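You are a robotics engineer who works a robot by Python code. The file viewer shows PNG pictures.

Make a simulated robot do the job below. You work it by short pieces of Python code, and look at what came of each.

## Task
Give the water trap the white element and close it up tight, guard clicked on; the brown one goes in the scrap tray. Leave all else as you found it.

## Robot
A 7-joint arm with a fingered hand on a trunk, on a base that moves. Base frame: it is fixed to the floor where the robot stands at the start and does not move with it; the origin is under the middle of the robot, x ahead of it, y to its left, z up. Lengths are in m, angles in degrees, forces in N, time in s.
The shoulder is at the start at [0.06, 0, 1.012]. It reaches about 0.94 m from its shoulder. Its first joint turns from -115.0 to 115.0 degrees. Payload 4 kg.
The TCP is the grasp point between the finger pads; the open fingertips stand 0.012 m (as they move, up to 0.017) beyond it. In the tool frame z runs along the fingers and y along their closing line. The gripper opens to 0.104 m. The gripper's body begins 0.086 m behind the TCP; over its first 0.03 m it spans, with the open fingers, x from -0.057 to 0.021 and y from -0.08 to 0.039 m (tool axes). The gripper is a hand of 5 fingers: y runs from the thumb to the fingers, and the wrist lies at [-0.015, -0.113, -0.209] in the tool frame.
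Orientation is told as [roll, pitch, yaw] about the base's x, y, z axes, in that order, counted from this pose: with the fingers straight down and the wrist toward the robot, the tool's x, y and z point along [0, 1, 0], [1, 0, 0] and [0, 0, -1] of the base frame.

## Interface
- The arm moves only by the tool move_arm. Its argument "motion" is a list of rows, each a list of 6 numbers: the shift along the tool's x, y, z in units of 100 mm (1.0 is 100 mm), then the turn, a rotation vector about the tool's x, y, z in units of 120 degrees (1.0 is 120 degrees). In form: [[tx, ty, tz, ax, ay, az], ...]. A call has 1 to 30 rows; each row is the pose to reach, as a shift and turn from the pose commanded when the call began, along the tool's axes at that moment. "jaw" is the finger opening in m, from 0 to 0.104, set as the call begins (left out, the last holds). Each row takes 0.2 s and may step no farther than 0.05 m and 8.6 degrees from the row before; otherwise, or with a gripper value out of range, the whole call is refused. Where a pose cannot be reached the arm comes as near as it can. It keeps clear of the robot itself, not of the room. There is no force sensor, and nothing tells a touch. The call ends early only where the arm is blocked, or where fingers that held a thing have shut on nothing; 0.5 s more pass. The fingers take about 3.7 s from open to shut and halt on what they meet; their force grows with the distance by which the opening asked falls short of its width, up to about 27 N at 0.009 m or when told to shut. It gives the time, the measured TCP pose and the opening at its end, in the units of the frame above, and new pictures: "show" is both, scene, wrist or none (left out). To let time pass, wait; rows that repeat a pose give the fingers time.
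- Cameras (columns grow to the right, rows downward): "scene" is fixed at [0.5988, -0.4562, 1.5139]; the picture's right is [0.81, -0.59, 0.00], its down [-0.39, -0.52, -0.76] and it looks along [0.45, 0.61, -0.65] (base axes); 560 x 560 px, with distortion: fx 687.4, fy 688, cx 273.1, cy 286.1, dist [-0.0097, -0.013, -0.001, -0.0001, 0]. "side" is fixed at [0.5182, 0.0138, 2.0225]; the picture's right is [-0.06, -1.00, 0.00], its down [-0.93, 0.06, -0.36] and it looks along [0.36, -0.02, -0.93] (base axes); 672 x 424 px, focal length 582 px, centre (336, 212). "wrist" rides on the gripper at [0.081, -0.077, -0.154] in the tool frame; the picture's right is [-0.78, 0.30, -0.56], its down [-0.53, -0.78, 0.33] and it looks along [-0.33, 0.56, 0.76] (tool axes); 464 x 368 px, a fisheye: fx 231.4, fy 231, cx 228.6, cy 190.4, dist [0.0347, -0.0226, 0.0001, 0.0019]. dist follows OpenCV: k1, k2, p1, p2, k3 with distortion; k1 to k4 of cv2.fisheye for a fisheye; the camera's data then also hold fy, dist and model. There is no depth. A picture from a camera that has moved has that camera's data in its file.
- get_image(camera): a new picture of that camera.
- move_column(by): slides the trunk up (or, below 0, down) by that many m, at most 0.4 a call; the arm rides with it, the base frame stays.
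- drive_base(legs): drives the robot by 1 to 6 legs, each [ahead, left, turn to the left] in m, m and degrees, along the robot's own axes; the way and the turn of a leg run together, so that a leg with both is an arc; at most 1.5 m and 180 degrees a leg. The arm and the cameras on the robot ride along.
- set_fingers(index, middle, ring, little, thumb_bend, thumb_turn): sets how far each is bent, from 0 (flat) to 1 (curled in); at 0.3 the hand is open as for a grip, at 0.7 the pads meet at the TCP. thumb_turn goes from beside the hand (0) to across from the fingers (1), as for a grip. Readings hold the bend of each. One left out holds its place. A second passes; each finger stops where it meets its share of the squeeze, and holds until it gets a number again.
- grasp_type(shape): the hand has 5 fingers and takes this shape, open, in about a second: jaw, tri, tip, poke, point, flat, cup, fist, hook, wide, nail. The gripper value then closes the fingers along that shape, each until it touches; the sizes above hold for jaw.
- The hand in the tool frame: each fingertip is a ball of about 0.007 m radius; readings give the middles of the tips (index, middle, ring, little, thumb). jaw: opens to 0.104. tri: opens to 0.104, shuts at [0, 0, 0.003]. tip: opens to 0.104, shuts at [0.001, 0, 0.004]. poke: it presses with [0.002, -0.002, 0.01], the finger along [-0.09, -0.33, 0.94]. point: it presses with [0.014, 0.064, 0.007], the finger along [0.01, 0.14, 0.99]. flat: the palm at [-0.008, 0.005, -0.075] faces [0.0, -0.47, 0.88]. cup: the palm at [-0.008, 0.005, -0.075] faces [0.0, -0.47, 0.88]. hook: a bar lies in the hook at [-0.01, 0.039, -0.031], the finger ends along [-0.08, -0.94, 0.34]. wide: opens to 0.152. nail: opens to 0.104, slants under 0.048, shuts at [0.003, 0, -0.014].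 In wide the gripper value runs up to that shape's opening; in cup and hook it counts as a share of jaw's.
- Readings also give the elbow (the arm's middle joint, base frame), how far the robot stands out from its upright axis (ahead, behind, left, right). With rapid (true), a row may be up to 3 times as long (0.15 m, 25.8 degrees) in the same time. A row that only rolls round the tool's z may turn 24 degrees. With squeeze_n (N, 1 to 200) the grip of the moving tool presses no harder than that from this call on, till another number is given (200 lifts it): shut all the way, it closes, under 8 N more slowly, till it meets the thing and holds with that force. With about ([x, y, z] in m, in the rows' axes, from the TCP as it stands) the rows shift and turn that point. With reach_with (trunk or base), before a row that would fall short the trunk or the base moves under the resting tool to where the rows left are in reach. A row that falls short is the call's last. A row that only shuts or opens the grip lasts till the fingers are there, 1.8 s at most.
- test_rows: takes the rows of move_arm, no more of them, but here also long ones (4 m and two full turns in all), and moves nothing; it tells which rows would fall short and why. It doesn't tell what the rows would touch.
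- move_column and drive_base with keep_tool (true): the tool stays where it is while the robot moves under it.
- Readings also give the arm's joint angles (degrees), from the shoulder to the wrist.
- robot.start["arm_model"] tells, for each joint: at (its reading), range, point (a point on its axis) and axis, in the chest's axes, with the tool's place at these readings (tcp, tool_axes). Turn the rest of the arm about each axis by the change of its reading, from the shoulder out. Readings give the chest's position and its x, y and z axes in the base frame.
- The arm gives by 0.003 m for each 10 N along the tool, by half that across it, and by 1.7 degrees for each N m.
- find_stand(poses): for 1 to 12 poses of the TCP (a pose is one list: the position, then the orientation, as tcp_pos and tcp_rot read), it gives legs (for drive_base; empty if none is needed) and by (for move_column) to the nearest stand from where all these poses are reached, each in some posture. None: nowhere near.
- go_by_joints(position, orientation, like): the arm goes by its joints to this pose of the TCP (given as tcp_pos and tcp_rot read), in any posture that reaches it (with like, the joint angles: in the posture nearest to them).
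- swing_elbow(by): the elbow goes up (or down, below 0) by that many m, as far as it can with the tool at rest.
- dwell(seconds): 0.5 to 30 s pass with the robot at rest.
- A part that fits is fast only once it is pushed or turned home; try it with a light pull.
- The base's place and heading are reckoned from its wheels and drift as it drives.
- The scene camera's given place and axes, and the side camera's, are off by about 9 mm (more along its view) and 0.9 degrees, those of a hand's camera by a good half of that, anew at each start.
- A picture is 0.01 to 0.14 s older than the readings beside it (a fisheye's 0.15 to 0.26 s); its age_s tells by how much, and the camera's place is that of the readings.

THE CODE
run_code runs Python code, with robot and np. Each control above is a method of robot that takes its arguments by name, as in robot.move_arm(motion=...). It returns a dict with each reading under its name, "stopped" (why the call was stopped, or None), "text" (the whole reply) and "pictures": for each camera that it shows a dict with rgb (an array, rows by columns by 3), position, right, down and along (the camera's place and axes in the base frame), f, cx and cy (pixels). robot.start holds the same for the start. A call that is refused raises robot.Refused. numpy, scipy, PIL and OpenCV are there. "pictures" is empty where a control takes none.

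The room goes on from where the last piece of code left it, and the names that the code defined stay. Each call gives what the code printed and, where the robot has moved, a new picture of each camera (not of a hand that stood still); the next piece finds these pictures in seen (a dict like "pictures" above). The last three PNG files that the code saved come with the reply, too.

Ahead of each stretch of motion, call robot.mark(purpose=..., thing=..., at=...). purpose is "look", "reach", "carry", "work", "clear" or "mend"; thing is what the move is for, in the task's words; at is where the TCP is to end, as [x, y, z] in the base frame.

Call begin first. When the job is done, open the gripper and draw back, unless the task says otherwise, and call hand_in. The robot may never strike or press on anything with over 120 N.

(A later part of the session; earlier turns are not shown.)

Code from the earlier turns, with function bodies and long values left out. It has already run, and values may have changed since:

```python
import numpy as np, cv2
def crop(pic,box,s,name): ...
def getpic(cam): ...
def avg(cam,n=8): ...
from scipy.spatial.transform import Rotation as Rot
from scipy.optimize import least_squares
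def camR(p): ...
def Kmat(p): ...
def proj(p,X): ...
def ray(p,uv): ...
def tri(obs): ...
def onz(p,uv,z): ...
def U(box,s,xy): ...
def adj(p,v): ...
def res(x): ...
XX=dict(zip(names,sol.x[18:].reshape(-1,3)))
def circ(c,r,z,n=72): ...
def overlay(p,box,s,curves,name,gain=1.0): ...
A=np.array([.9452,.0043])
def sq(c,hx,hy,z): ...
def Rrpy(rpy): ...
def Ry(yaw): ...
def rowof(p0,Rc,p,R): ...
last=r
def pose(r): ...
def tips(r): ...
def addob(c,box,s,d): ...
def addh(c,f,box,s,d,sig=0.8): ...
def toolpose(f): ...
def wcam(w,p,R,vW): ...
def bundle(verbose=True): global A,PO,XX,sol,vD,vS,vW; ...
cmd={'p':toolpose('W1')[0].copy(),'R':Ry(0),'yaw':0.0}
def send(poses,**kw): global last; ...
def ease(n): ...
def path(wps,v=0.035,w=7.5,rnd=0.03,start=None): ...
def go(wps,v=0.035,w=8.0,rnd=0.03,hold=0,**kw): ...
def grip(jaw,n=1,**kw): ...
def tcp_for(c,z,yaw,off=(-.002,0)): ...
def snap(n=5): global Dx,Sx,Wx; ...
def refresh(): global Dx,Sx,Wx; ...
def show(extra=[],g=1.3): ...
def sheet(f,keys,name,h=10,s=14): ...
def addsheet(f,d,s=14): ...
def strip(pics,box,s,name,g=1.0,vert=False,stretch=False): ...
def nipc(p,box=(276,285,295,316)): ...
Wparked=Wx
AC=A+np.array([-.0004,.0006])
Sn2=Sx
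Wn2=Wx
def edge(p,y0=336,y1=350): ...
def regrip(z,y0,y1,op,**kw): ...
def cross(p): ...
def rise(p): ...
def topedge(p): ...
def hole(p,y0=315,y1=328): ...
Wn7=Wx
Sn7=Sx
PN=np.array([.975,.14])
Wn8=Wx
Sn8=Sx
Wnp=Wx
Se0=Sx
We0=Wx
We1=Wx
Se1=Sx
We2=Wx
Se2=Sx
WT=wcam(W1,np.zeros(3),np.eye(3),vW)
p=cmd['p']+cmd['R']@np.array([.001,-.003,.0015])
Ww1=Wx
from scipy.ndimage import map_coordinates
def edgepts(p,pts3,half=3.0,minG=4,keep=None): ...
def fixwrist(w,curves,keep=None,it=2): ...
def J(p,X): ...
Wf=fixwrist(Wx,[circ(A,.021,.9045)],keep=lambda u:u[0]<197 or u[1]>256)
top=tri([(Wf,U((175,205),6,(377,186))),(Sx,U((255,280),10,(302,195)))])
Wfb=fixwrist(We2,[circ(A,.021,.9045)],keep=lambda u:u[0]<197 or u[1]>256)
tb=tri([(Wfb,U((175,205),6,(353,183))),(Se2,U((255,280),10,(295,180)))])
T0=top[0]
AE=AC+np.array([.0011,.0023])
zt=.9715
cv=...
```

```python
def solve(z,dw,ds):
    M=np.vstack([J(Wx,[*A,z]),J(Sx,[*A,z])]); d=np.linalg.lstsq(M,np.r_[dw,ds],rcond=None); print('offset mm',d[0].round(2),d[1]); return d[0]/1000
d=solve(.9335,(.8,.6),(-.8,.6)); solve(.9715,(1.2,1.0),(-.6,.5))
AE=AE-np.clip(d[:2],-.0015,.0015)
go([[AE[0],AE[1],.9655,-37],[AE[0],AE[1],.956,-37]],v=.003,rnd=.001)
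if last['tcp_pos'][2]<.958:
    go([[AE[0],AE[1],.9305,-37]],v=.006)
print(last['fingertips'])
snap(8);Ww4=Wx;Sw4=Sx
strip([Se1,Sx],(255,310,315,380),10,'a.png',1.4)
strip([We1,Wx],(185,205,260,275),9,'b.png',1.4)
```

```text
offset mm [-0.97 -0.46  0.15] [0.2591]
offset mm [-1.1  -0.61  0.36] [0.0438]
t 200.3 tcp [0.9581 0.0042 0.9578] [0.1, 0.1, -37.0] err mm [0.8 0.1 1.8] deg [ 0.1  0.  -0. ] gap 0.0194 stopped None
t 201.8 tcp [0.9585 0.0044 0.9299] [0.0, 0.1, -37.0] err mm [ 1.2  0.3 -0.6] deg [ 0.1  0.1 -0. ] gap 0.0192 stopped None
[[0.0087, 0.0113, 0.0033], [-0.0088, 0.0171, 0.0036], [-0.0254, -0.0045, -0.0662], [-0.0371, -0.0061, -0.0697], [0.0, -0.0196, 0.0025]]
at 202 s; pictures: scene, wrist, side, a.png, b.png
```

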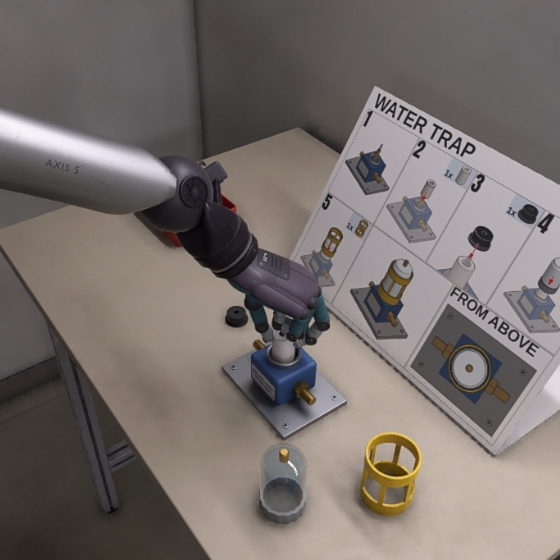

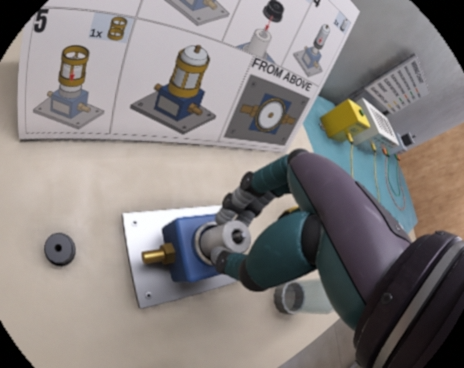

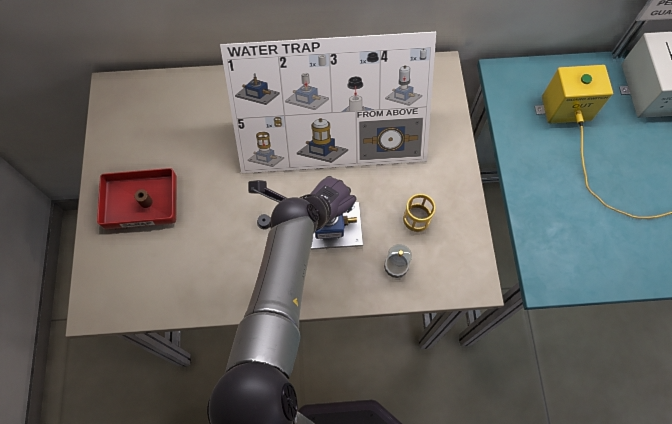

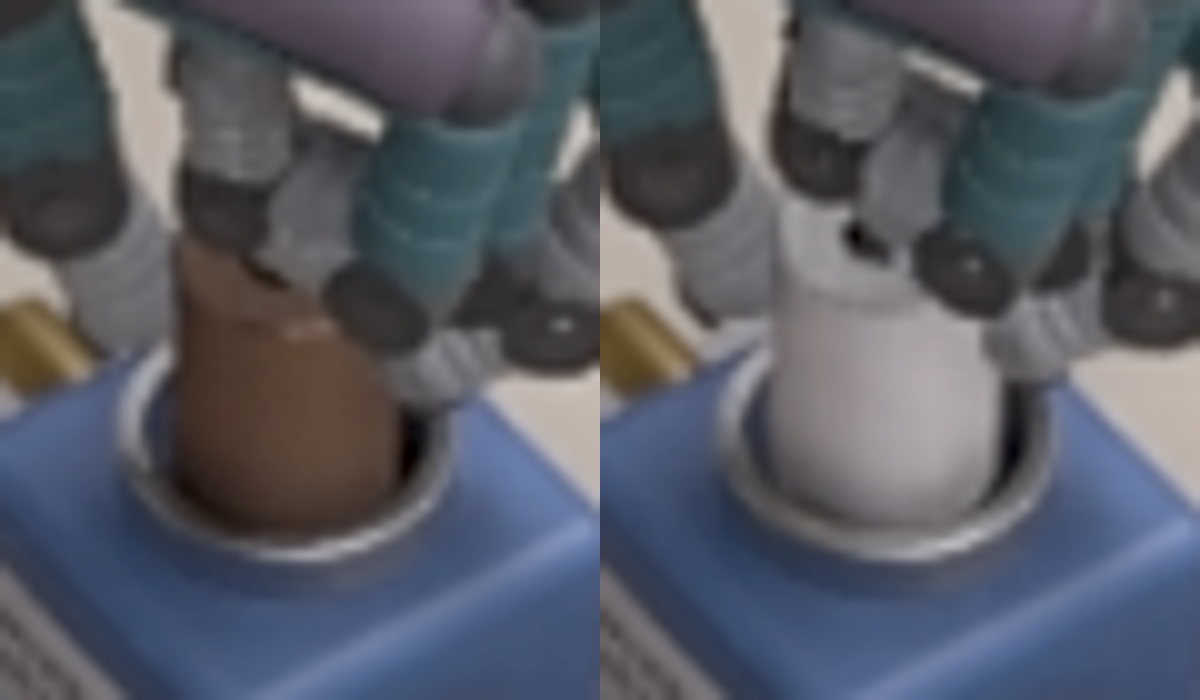

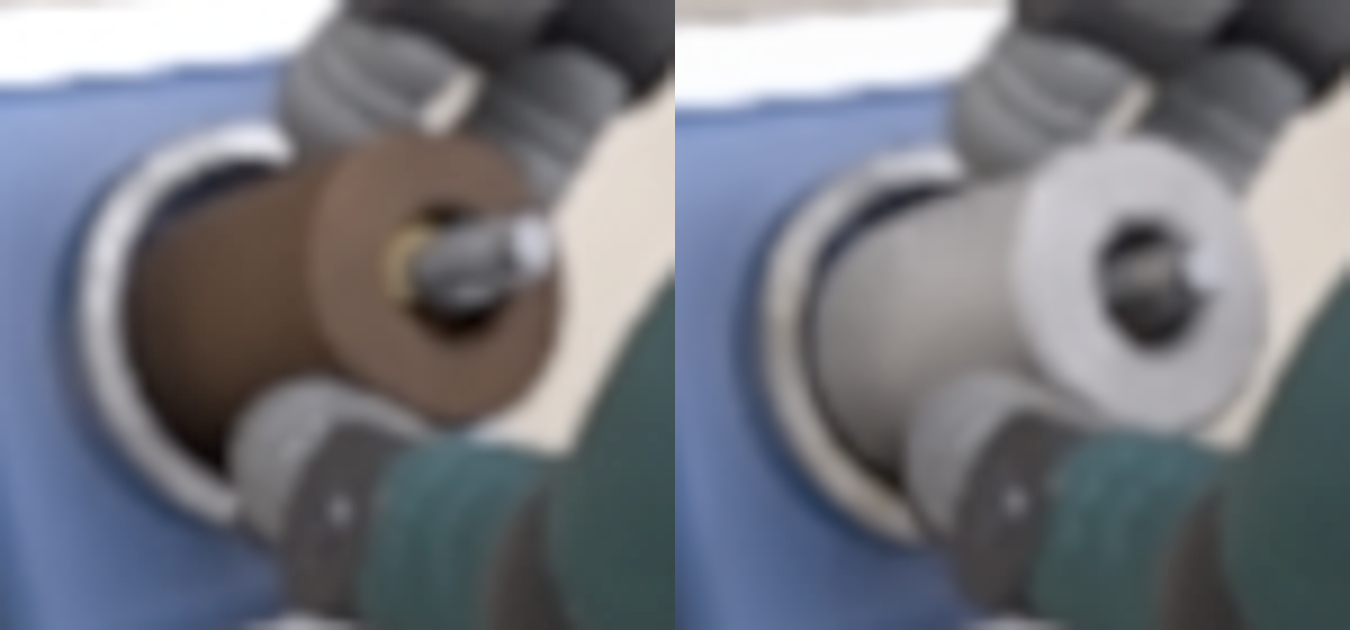

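```python
go([[AE[0]-.0003,AE[1]-.0008,.9258,-37]],v=.002)
snap();Sh=Sx;Wh=Wx
robot.mark(purpose='clear',thing='white element',at=list(cmd['p']))
grip(.046)
snap();Ww5=Wx
strip([Se1,Sh,Sx],(255,310,315,380),8,'a.png',1.4)
strip([We0,Wh,Wx],(185,205,260,275),6,'b.png',1.4)
overlay(Wnp,(190,205,260,275),12,[circ(PN,.0135,.858),circ(PN,.016,.843)],'c.png',1.9)
```

```text
t 202.8 tcp [0.9577 0.0042 0.9269] [-0.1, -0.1, -36.9] err mm [0.7 0.9 1.1] deg [-0.1 -0.   0.1] gap 0.0194 stopped None
t 204.4 tcp [0.9588 0.0033 0.926 ] [0.2, 0.1, -37.0] err mm [ 1.8 -0.   0.2] deg [ 0.2 -0.  -0. ] gap 0.0468 stopped None
 tips [[0.0098, 0.0299, 0.0041], [-0.0093, 0.0301, 0.0041], [-0.0248, -0.0072, -0.0556], [-0.0365, -0.0079, -0.0625], [0.0002, -0.0305, 0.0034]] bend [0.53, 0.52, 0.95, 0.97, 0.51, 1.0]
at 204 s; pictures: scene, wrist, side, a.png, b.png, c.png
```

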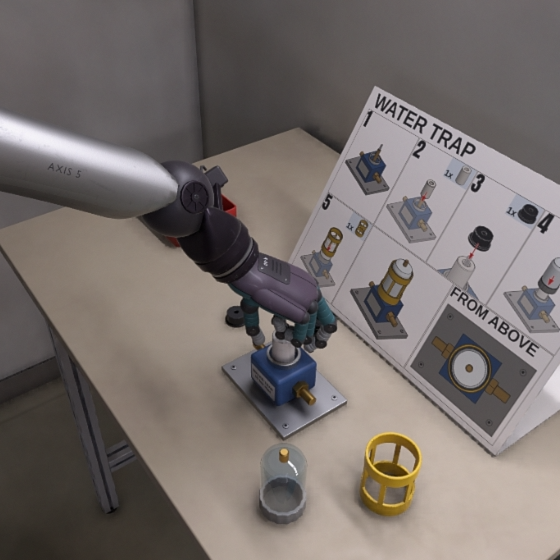

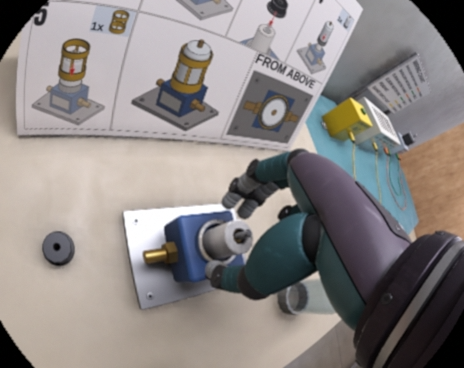

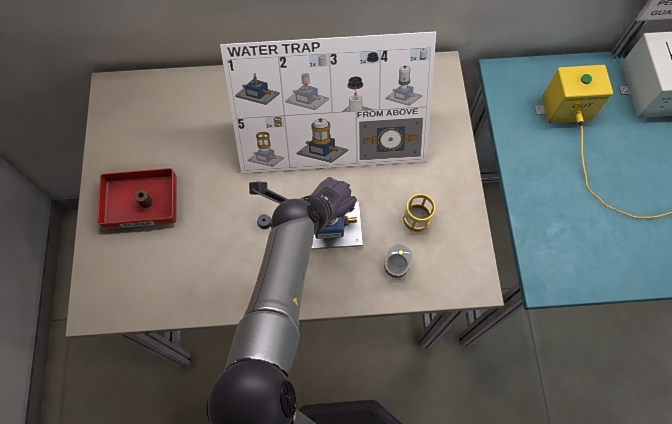

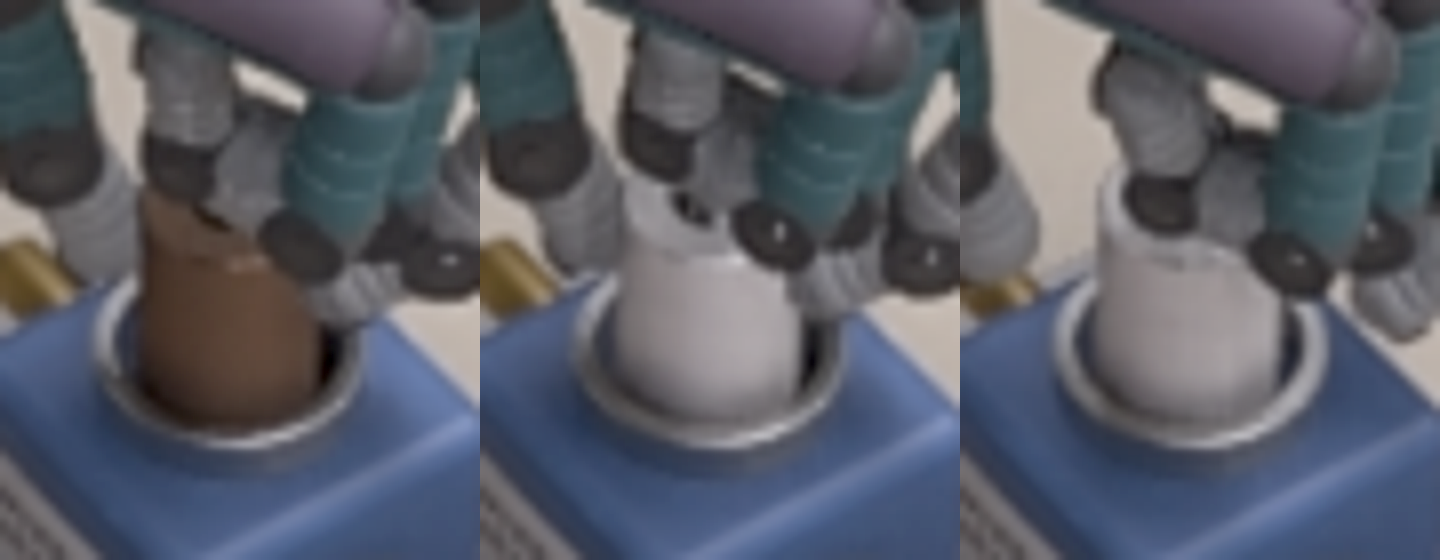

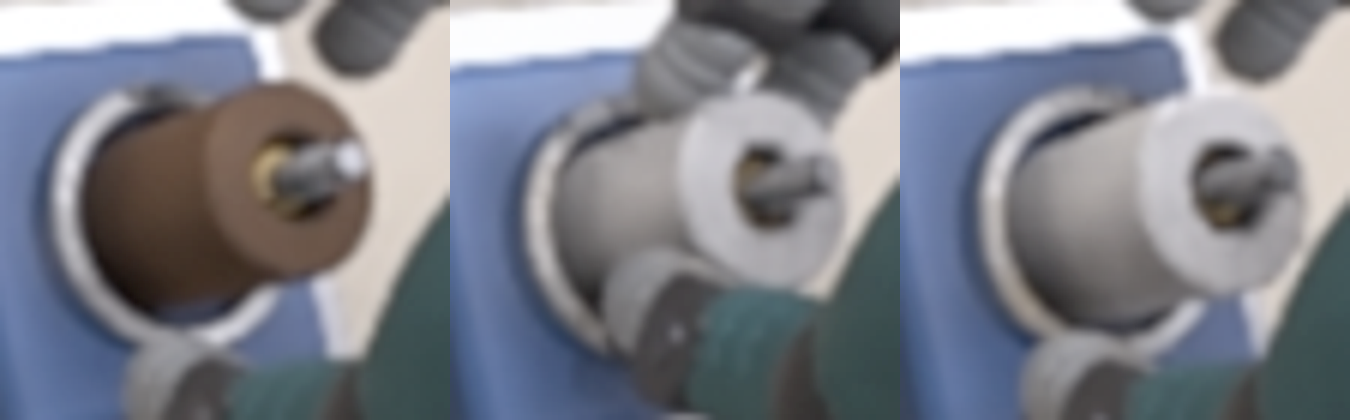

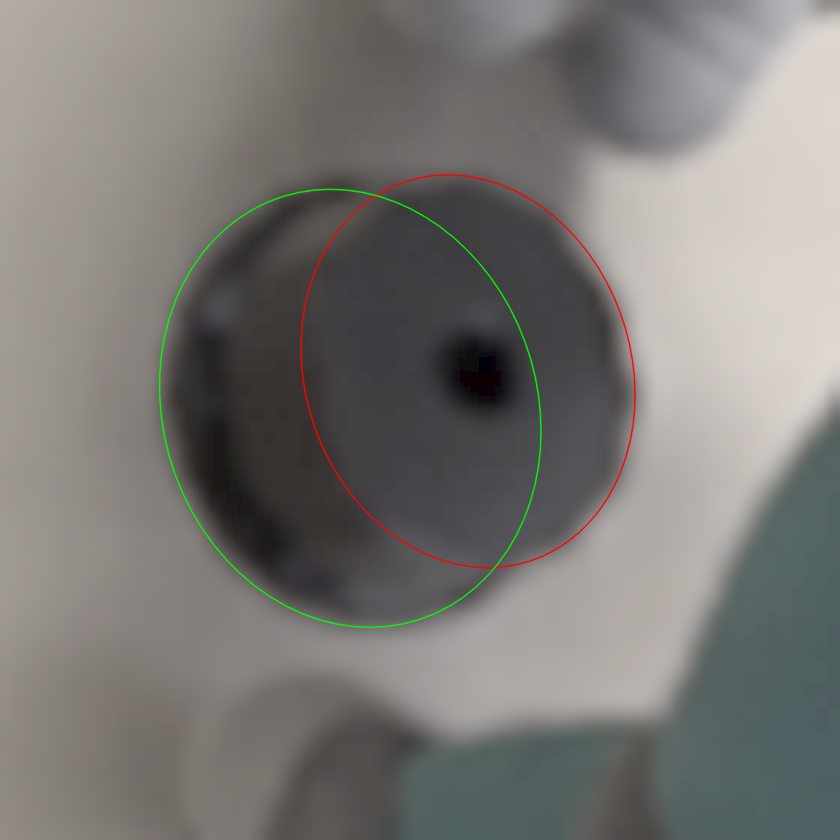

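```python
q=np.array([.9745,.1402,.8553])
robot.mark(purpose='reach',thing='black nut of the water trap',at=list(q))
c=cmd['p'].copy()
go([[c[0],c[1],.985,-35],[q[0],q[1],.96,15],[q[0],q[1],.87,20],[q[0],q[1],q[2],20]],v=.026,rnd=.03)
snap(8);Sw0=Sx;Wh=Wx
strip([Se0,Sx],(255,315,315,380),10,'a.png',1.3)
strip([Wparked,Wx],(190,200,260,275),9,'b.png',1.9)
```

```text
t 207.9 tcp [0.9744 0.1416 0.8547] [-0.1, 0.1, 19.7] err mm [-0.1  1.4 -0.6] deg [-0.1  0.1 -0.3] gap 0.0468 stopped None
at 208 s; pictures: scene, wrist, side, a.png, b.png
```

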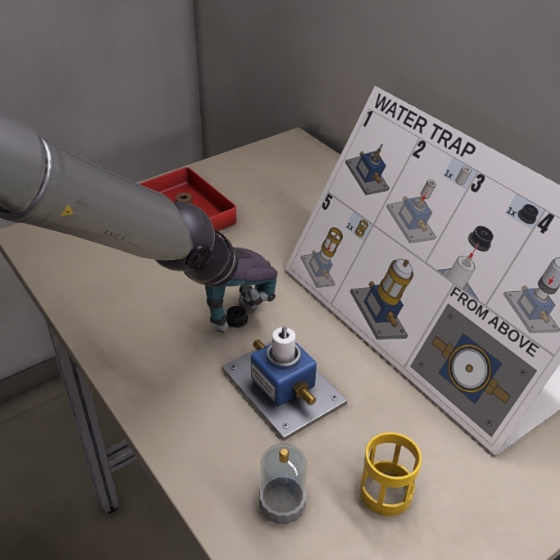

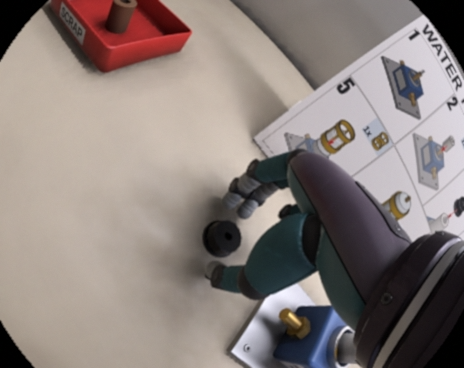

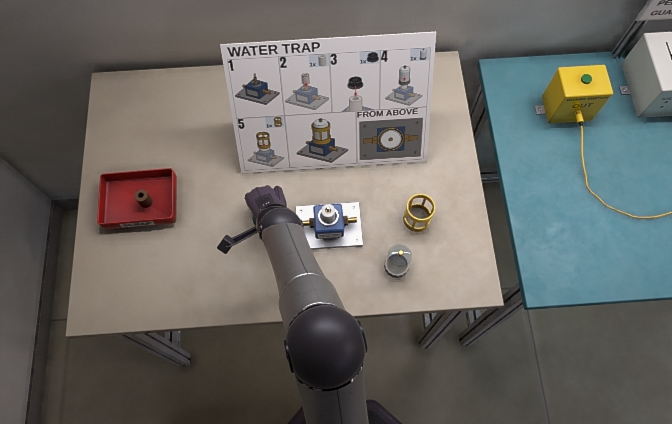

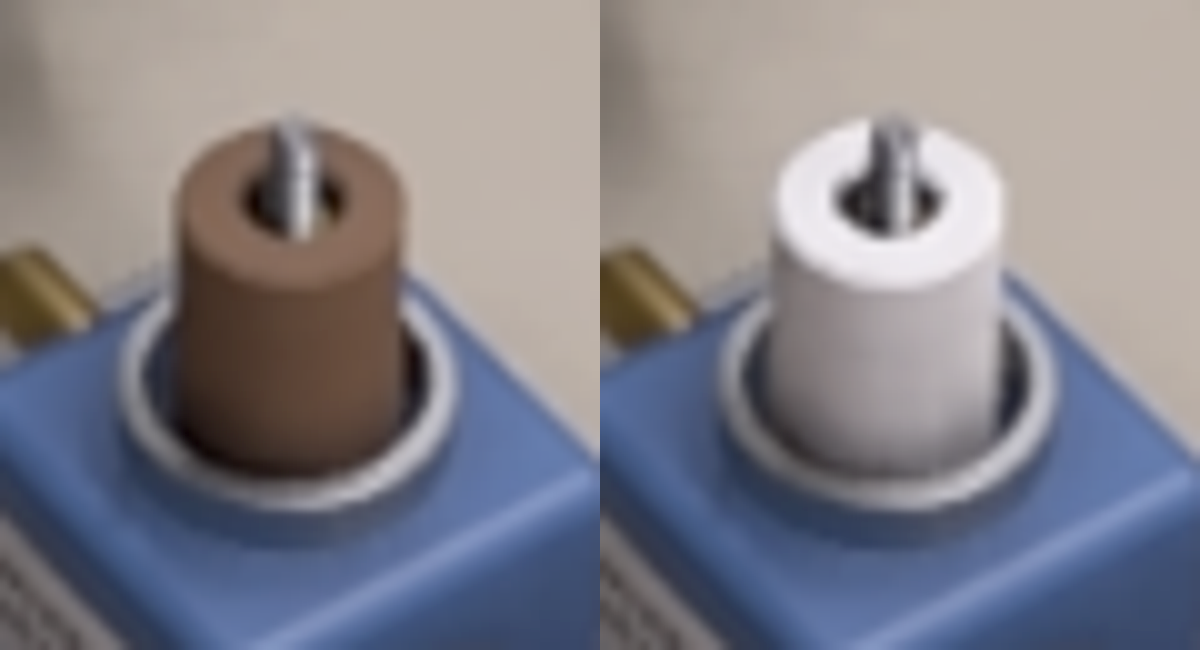

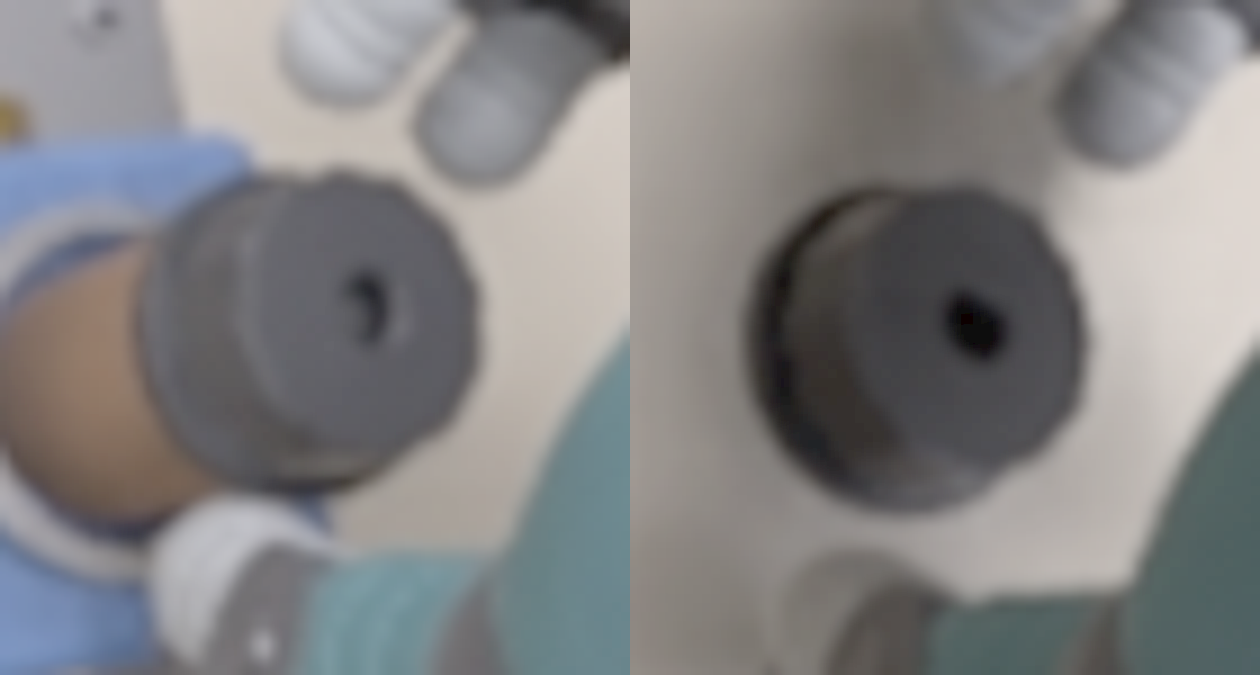

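```python
p=cmd['p']+cmd['R']@np.array([.0008,-.0015,.0003])
go([[p[0],p[1],p[2],20]],v=.005,jaw=0.0,hold=7,squeeze_n=22);print(last['fingertips'])
snap();Wm0=Wx
robot.mark(purpose='carry',thing='black nut of the water trap',at=[A[0],A[1],.954])
go([[p[0],p[1],.93,30],[p[0]-.005,p[1]-.04,.995,70],[AC[0],AC[1],.99,120],[AC[0],AC[1],.975,130]],v=.025,rnd=.03)
snap(8);Wm1=Wx;Sm1=Sx;print(last['fingertips'],last['joint angles'])
strip([Sn8,Sx],(258,295,312,362),11,'a.png',1.6)
strip([Wn8,Wm0,Wx],(175,205,255,275),6,'b.png',1.8)
```

```text
t 210.0 tcp [0.9736 0.1417 0.8552] [-0.1, 0.1, 19.7] err mm [0.8 1.3 0.2] deg [-0.1  0.1 -0.3] gap 0.0215 stopped None
[[0.0088, 0.0156, 0.0036], [-0.0088, 0.0176, 0.0041], [-0.0249, -0.0069, -0.0584], [-0.0367, -0.0066, -0.0653], [0.0002, -0.0192, 0.0017]]
t 214.5 tcp [0.9556 0.0004 0.9757] [0.2, -0.2, 129.9] err mm [ 0.4 -1.   0.7] deg [ 0.   0.3 -0.1] gap 0.02 stopped None
[[0.0092, 0.0133, 0.0041], [-0.0078, 0.017, 0.0042], [-0.0249, -0.0033, -0.0658], [-0.0367, -0.0053, -0.0705], [0.0002, -0.0192, 0.0017]] [23.6, 54.0, 40.3, 49.8, -0.5, 105.3, -121.0]
at 215 s; pictures: scene, wrist, side, a.png, b.png
```

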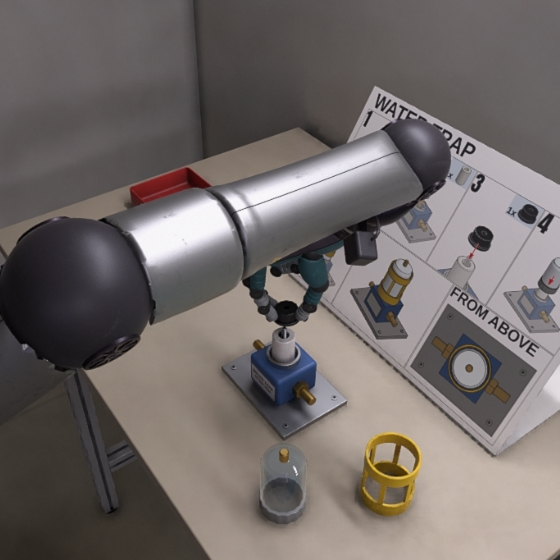

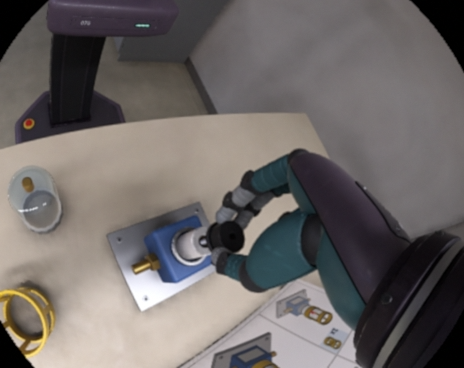

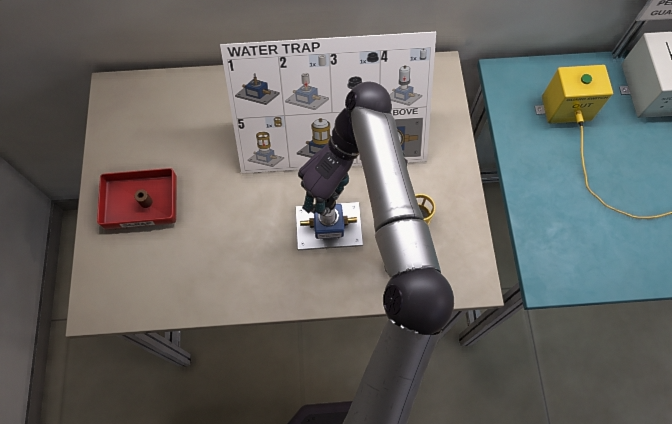

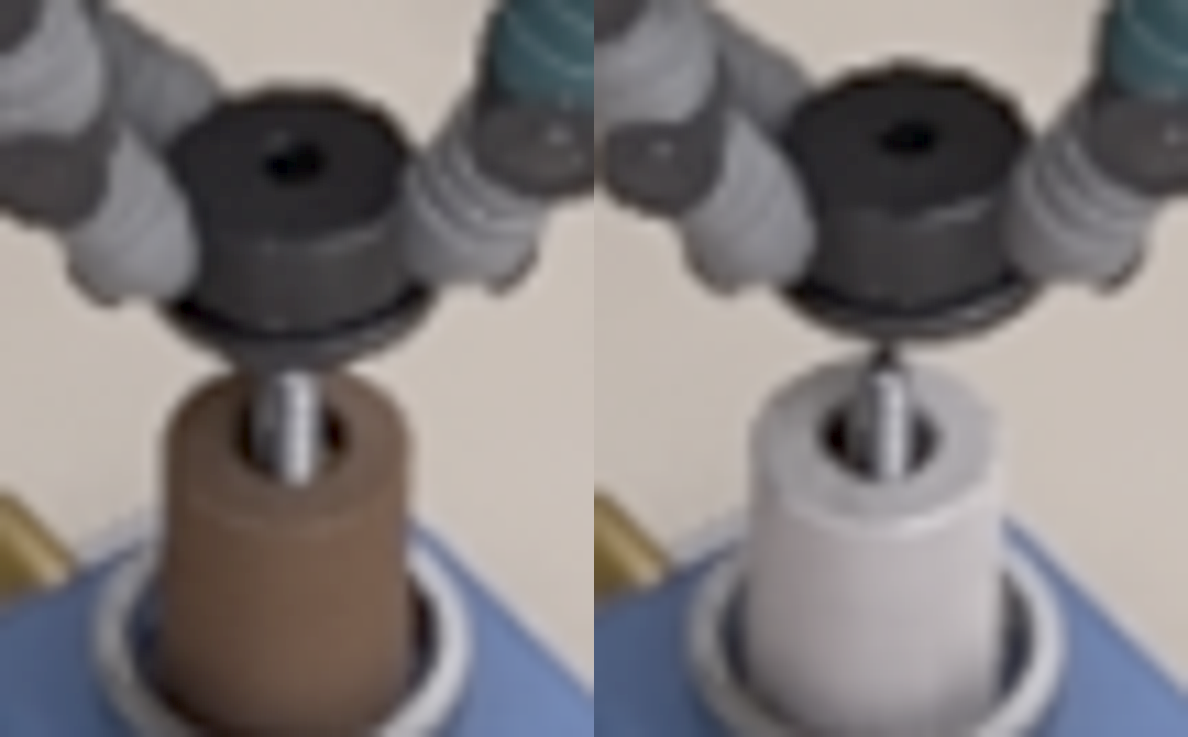

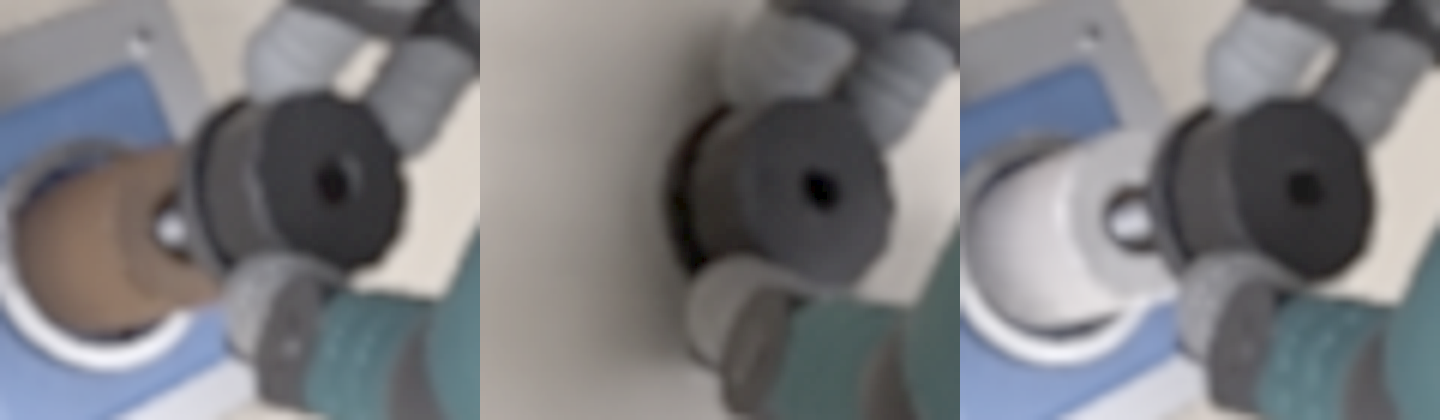

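```python
def blob(p,uv,h=3,sg=1.0):
    g=cv2.GaussianBlur(p['rgb'].astype(np.float32).mean(2),(0,0),sg); c=np.round(uv).astype(int)
    a=g[c[1]-h:c[1]+h+1,c[0]-h:c[0]+h+1]; i,j=np.unravel_index(a.argmin(),a.shape); i+=c[1]-h;j+=c[0]-h
    f=lambda a,b,c:(a-c)/(2*(a-2*b+c))
    return np.array([j+f(*g[i,j-1:j+2]),i+f(*g[i-1:i+2,j])])
def fixw(w,keys,extra=[]):
    obs=[(XX[k],blob(w,proj(w,XX[k])[0])) for k in keys]+extra
    def mk(v):
        q=dict(w);R=Rot.from_rotvec(v[3:]).as_matrix(); c=w['tp'][0]
        q['position']=c+v[:3]+R@(w['position']-c); q['right'],q['down'],q['along']=(R@camR(w)).T; return q
    def res(v): return np.r_[v[:3]/.0008,v[3:]/.0017,np.ravel([(proj(mk(v),X)[0]-u)/.3 for X,u in obs])]
    s=least_squares(res,np.zeros(6),x_scale=.001); print('fix',(s.x*1000).round(2),s.fun[6:].round(1)); return mk(s.x)
for w,s,zz in ((Wn2,Sn2,.9524),(Wn7,Sn7,.961),(Wn8,Sn8,.976),(Wx,Sx,.979)):
    wf=fixw(w,['scrNL','scrNR','scrFR'])
    uw=blob(w,(231,235),4,1.5);us=blob(s,proj(s,[*A,zz])[0],3,1.2)
    X,e=tri([(wf,uw),(s,us)]);print(uw,us,((X[:2]-A)*1000).round(2),X[2],e)
N0=X
cv=[circ(N0,.0132,N0[2]),circ(N0,.016,N0[2]-.0135),circ(A,.021,.9045),circ(A,.003,.948),circ(N0,.003,N0[2]),circ(A,.0138,.935)]
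overlay(wf,(165,205,260,275),12,cv,'a.png',1.8);overlay(Sx,(260,292,310,352),16,cv,'b.png',1.8)
```

```text
fix [-27.06  -1.41  41.32  11.49  18.19  83.93] [  -1.4 -155.5   18.    68.8  -17.8   49. ]
[229.105  234.0929] [284.1996 324.7749] [-26.28 -22.97] 0.9997833804947669 [array([-15.4,   7.7]), array([-6.3, -9.8])]
fix [ 0.2   0.03 -1.02  0.49  0.61 -7.78] [ 3.9  5.9  1.3 -2.8 -4.6 -1.7]
[229.7683 234.8389] [285.1325 319.1407] [1.35 0.02] 0.9607046020907769 [array([-0.2,  0.1]), array([-0.1, -0.1])]
fix [ 0.71  0.7  -0.67  0.18 -0.57  0.36] [-0.6  0.8  0.1  0.6  0.8 -1. ]
[229.8823 235.6503] [284.9132 309.3866] [1.54 0.75] 0.9752207923000764 [array([ 0.3, -0.2]), array([0.1, 0.2])]
fix [ 1.58  2.11 -0.38  1.17 -0.84 -1.19] [ 0.6  1.6  1.1  0.3 -0.4 -1.3]
[232.0326 236.2456] [286.4317 307.003 ] [4.68 2.69] 0.9765016697340978 [array([-0.3,  0.2]), array([-0.2, -0.2])]
at 215 s; pictures: a.png, b.png
```

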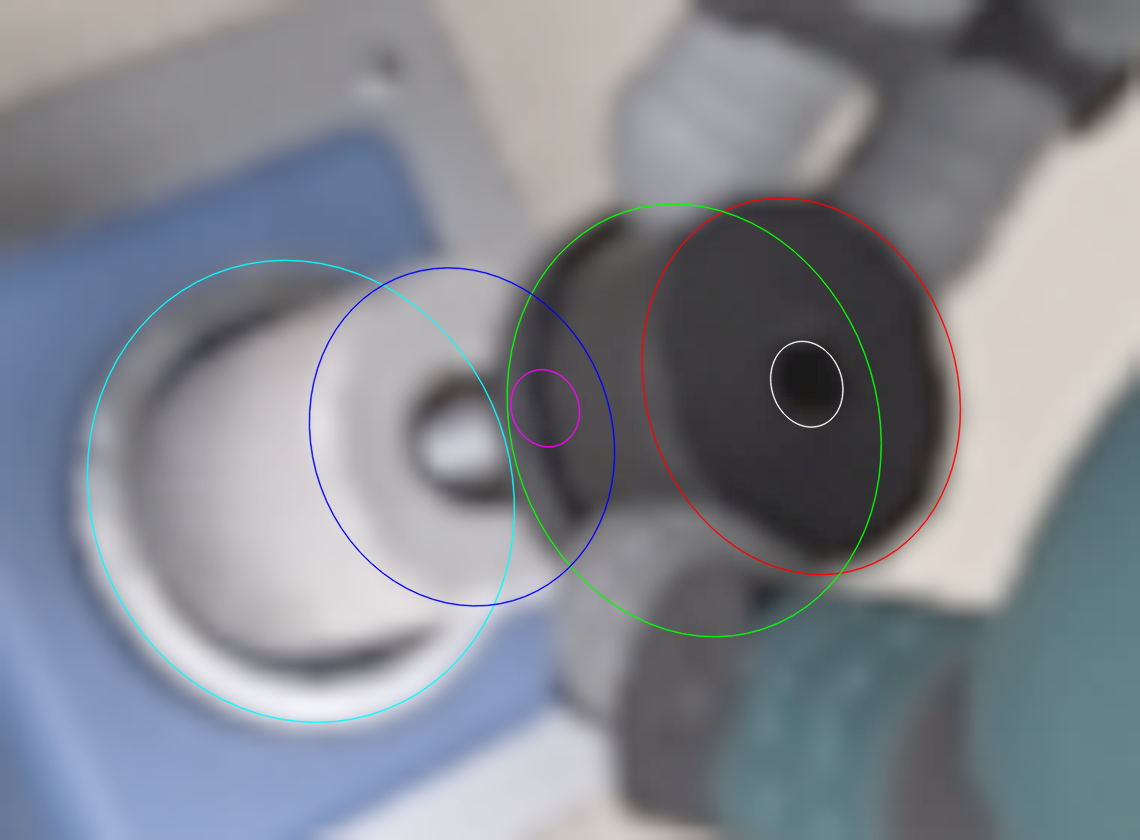

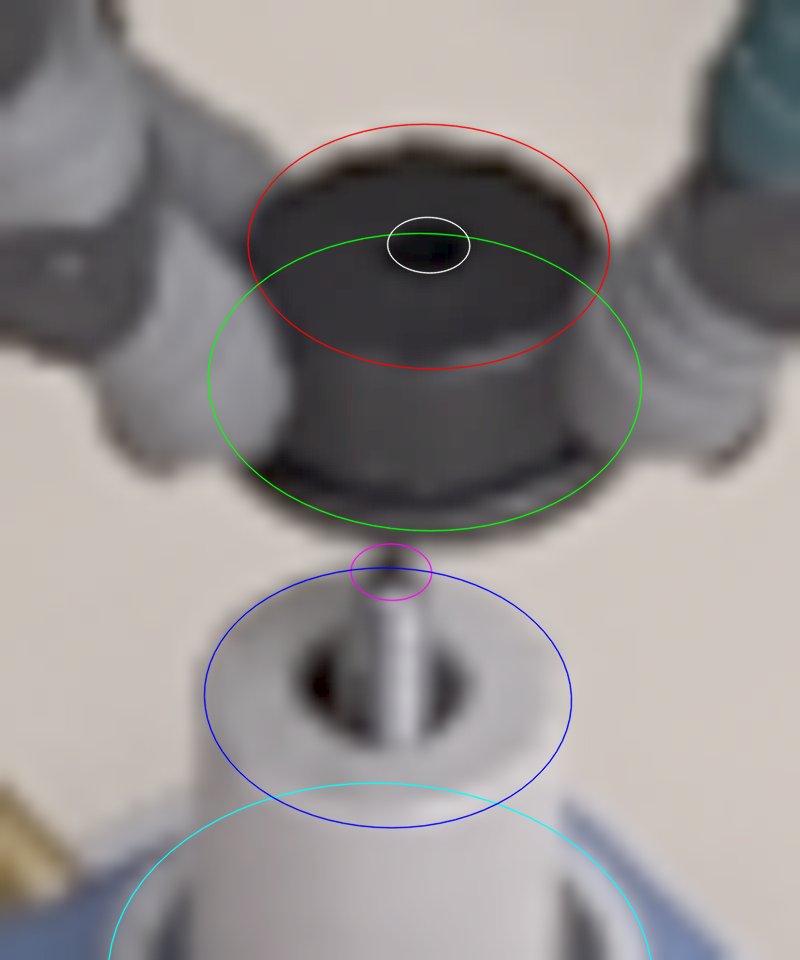

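```python
def gray(p): return cv2.cvtColor(p['rgb'],cv2.COLOR_RGB2GRAY)
def tmatch(a,b,c,h=8,r=5):
    x,y=int(c[0]),int(c[1]); t=a['rgb'][y-h:y+h+1,x-h:x+h+1].astype(np.float32); s=b['rgb'][y-h-r:y+h+r+1,x-h-r:x+h+r+1].astype(np.float32)
    m=cv2.matchTemplate(cv2.resize(s,None,fx=8,fy=8,interpolation=cv2.INTER_CUBIC),cv2.resize(t,None,fx=8,fy=8,interpolation=cv2.INTER_CUBIC),cv2.TM_CCOEFF_NORMED)
    i,j=np.unravel_index(m.argmax(),m.shape); return np.array([j/8-r,i/8-r]),round(float(m.max()),2)
for n,c in {'thumb':(312,295),'cam':(360,250),'index':(257,293),'wrist':(425,130),'nut':(285,311)}.items(): print('S',n,tmatch(Sn8,Sx,c))
for n,c in {'estop':(30,122),'tblcorner':(306,113),'plateNR':(115,238),'plateNL':(198,208),'plateFR':(145,303),'port':(140,268),'board':(331,340),'nip':(29,185),'nut':(231,235),'ring':(183,257)}.items(): print('W',n,tmatch(Wn8,Wx,c))
print(Wn8['tp'][0],Wx['tp'][0],Wn2['tp'][0],Wn7['tp'][0])
print(J(Wx,N0),J(Sx,N0))
cvr=lambda N0:[circ(N0,.0128,N0[2]),circ(N0,.016,N0[2]-.015),circ(A,.021,.9045),circ(A,.003,.948),circ(N0,.003,N0[2]),circ(A,.0138,.935)]+[XX['scrNL'][None]]
overlay(Wn2,(165,200,260,275),12,cvr([*A,.9524]),'a.png',1.8);overlay(Sn2,(260,305,310,365),16,cvr([*A,.9524])[:-1],'b.png',1.8)
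overlay(Wx,(165,200,260,275),12,cvr([*A,.9775]),'c.png',1.8)
```

```text
S thumb (array([1.375, 0.75 ]), 0.92)
S cam (array([ 2.5  , -1.375]), 1.0)
S index (array([ 1.125, -0.75 ]), 0.94)
S wrist (array([-0.375, -2.25 ]), 0.91)
S nut (array([ 2.25 , -1.875]), 0.93)
W estop (array([-2.125,  1.375]), 1.0)
W tblcorner (array([-2.375, -0.375]), 1.0)
W plateNR (array([-1.125,  0.   ]), 0.98)
W plateNL (array([-1.75 , -0.375]), 0.98)
W plateFR (array([-0.75 , -0.375]), 0.99)
W port (array([-1.125, -0.375]), 1.0)
W board (array([-0.75, -1.75]), 1.0)
W nip (array([-1.  ,  0.25]), 1.0)
W nut (array([2.   , 0.875]), 0.78)
W ring (array([-1.5 , -0.75]), 0.69)
[0.9553 0.0009 0.9739] [ 0.9561 -0.0005  0.9761] [ 0.9554 -0.0002  0.9508] [0.9563 0.0014 0.9593]
[[ 0.4942  0.8558  0.6916]
 [ 1.0882 -0.4537 -0.2172]] [[ 0.6883 -0.5072  0.0184]
 [-0.3321 -0.474  -0.6316]]
at 215 s; pictures: a.png, b.png, c.png
```

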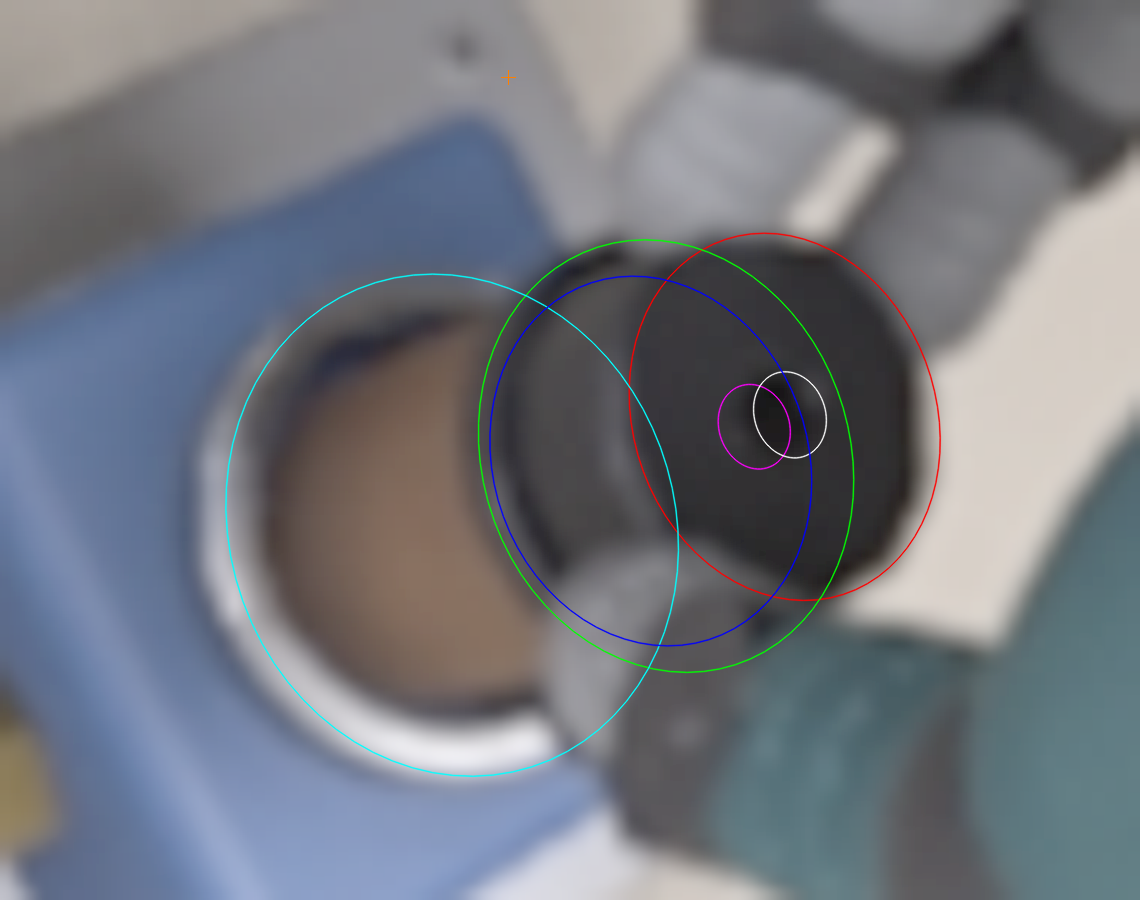

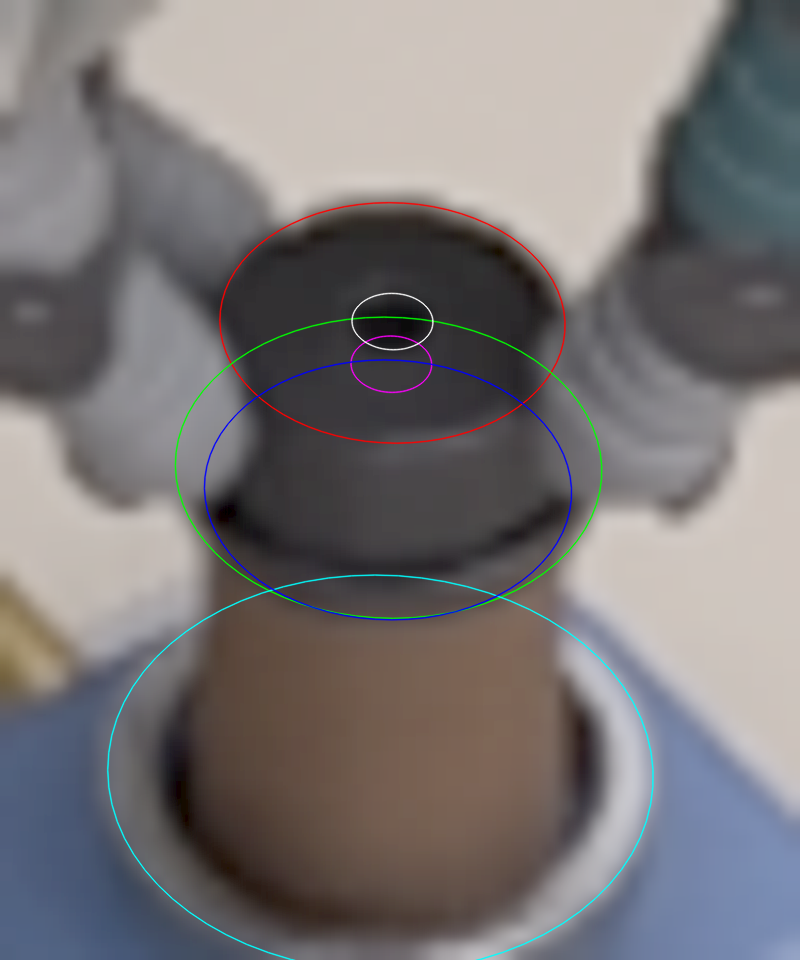

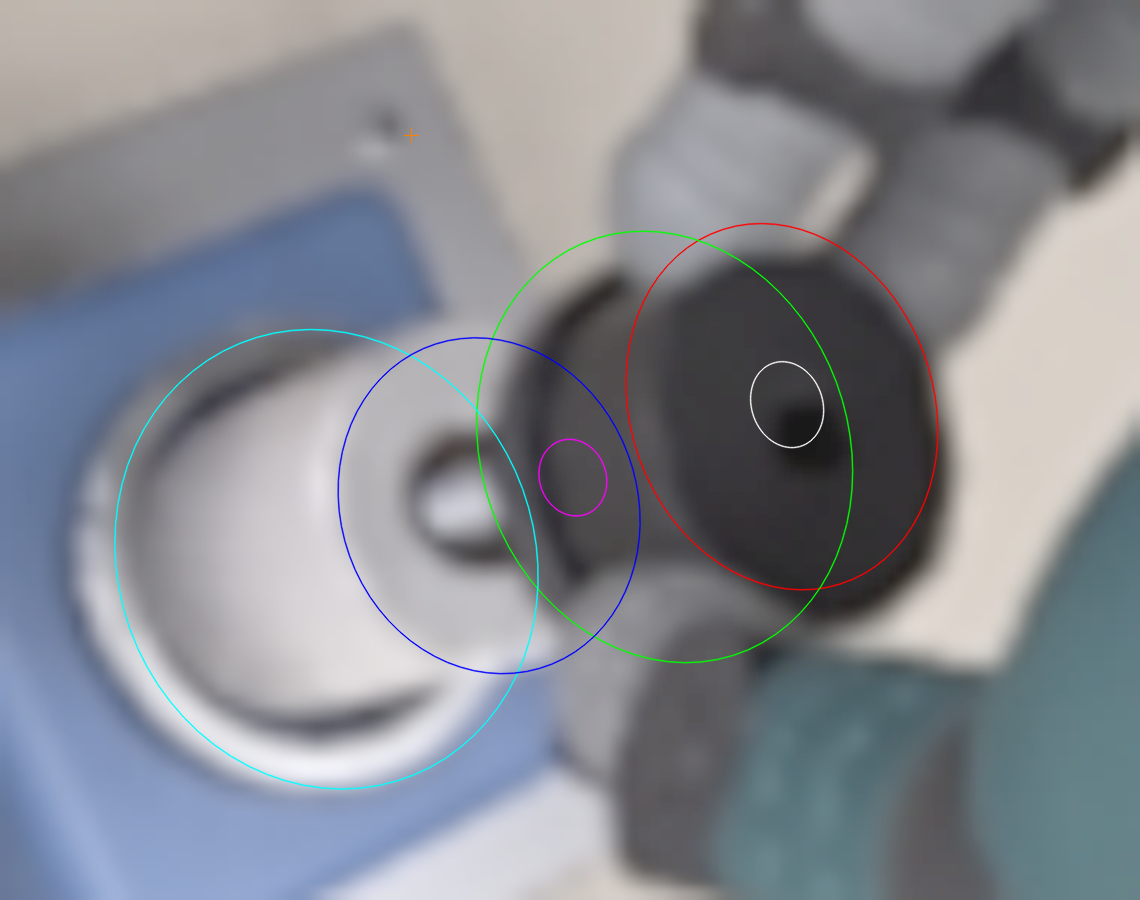

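```python
AN=AC-np.array([.0037,.0022])
go([[AN[0],AN[1],.967,130]],v=.004)
snap(8);Wm2=Wx;Sm2=Sx;print(last['fingertips'])
def nutpos(zz):
    wf=fixw(Wx,['scrNL','scrNR','scrFR']); uw=blob(Wx,(231,235),4,1.5);us=blob(Sx,proj(Sx,[*A,zz])[0],3,1.2)
    X,e=tri([(wf,uw),(Sx,us)]);print(uw,us,((X[:2]-A)*1000).round(2),X[2],e); print('scene on z',((onz(Sx,us,zz)[:2]-A)*1000).round(2),'wrist on z',((onz(wf,uw,zz)[:2]-A)*1000).round(2),'in tool',onz(WT,uw,-.0025))
    overlay(wf,(165,200,260,275),12,cvr([*A,zz]),'a.png',1.8);overlay(Sx,(260,298,310,358),16,cvr([*A,zz])[:-1],'b.png',1.8)
nutpos(.9695)
```

```text
t 215.8 tcp [ 0.9524 -0.0008  0.967 ] [0.3, -0.1, 129.8] err mm [0.9 0.  0. ] deg [-0.1  0.3 -0.2] gap 0.02 stopped None
[[0.0092, 0.0133, 0.0041], [-0.0078, 0.017, 0.0042], [-0.0249, -0.0033, -0.0658], [-0.0367, -0.0053, -0.0705], [0.0002, -0.0192, 0.0017]]
fix [ 0.81 -0.03 -0.84 -0.16 -0.59  0.43] [-0.5  0.7 -0.1  0.9  0.5 -1. ]
[231.9942 235.4184] [284.9951 314.1522] [-0.08 -1.35] 0.9705421986332426 [array([-0.1,  0.1]), array([-0.1, -0.1])]
scene on z [ 0.56 -0.65] wrist on z [ 0.   -0.41] in tool [-0.0022 -0.0001 -0.0025]
at 216 s; pictures: scene, wrist, side, a.png, b.png
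```

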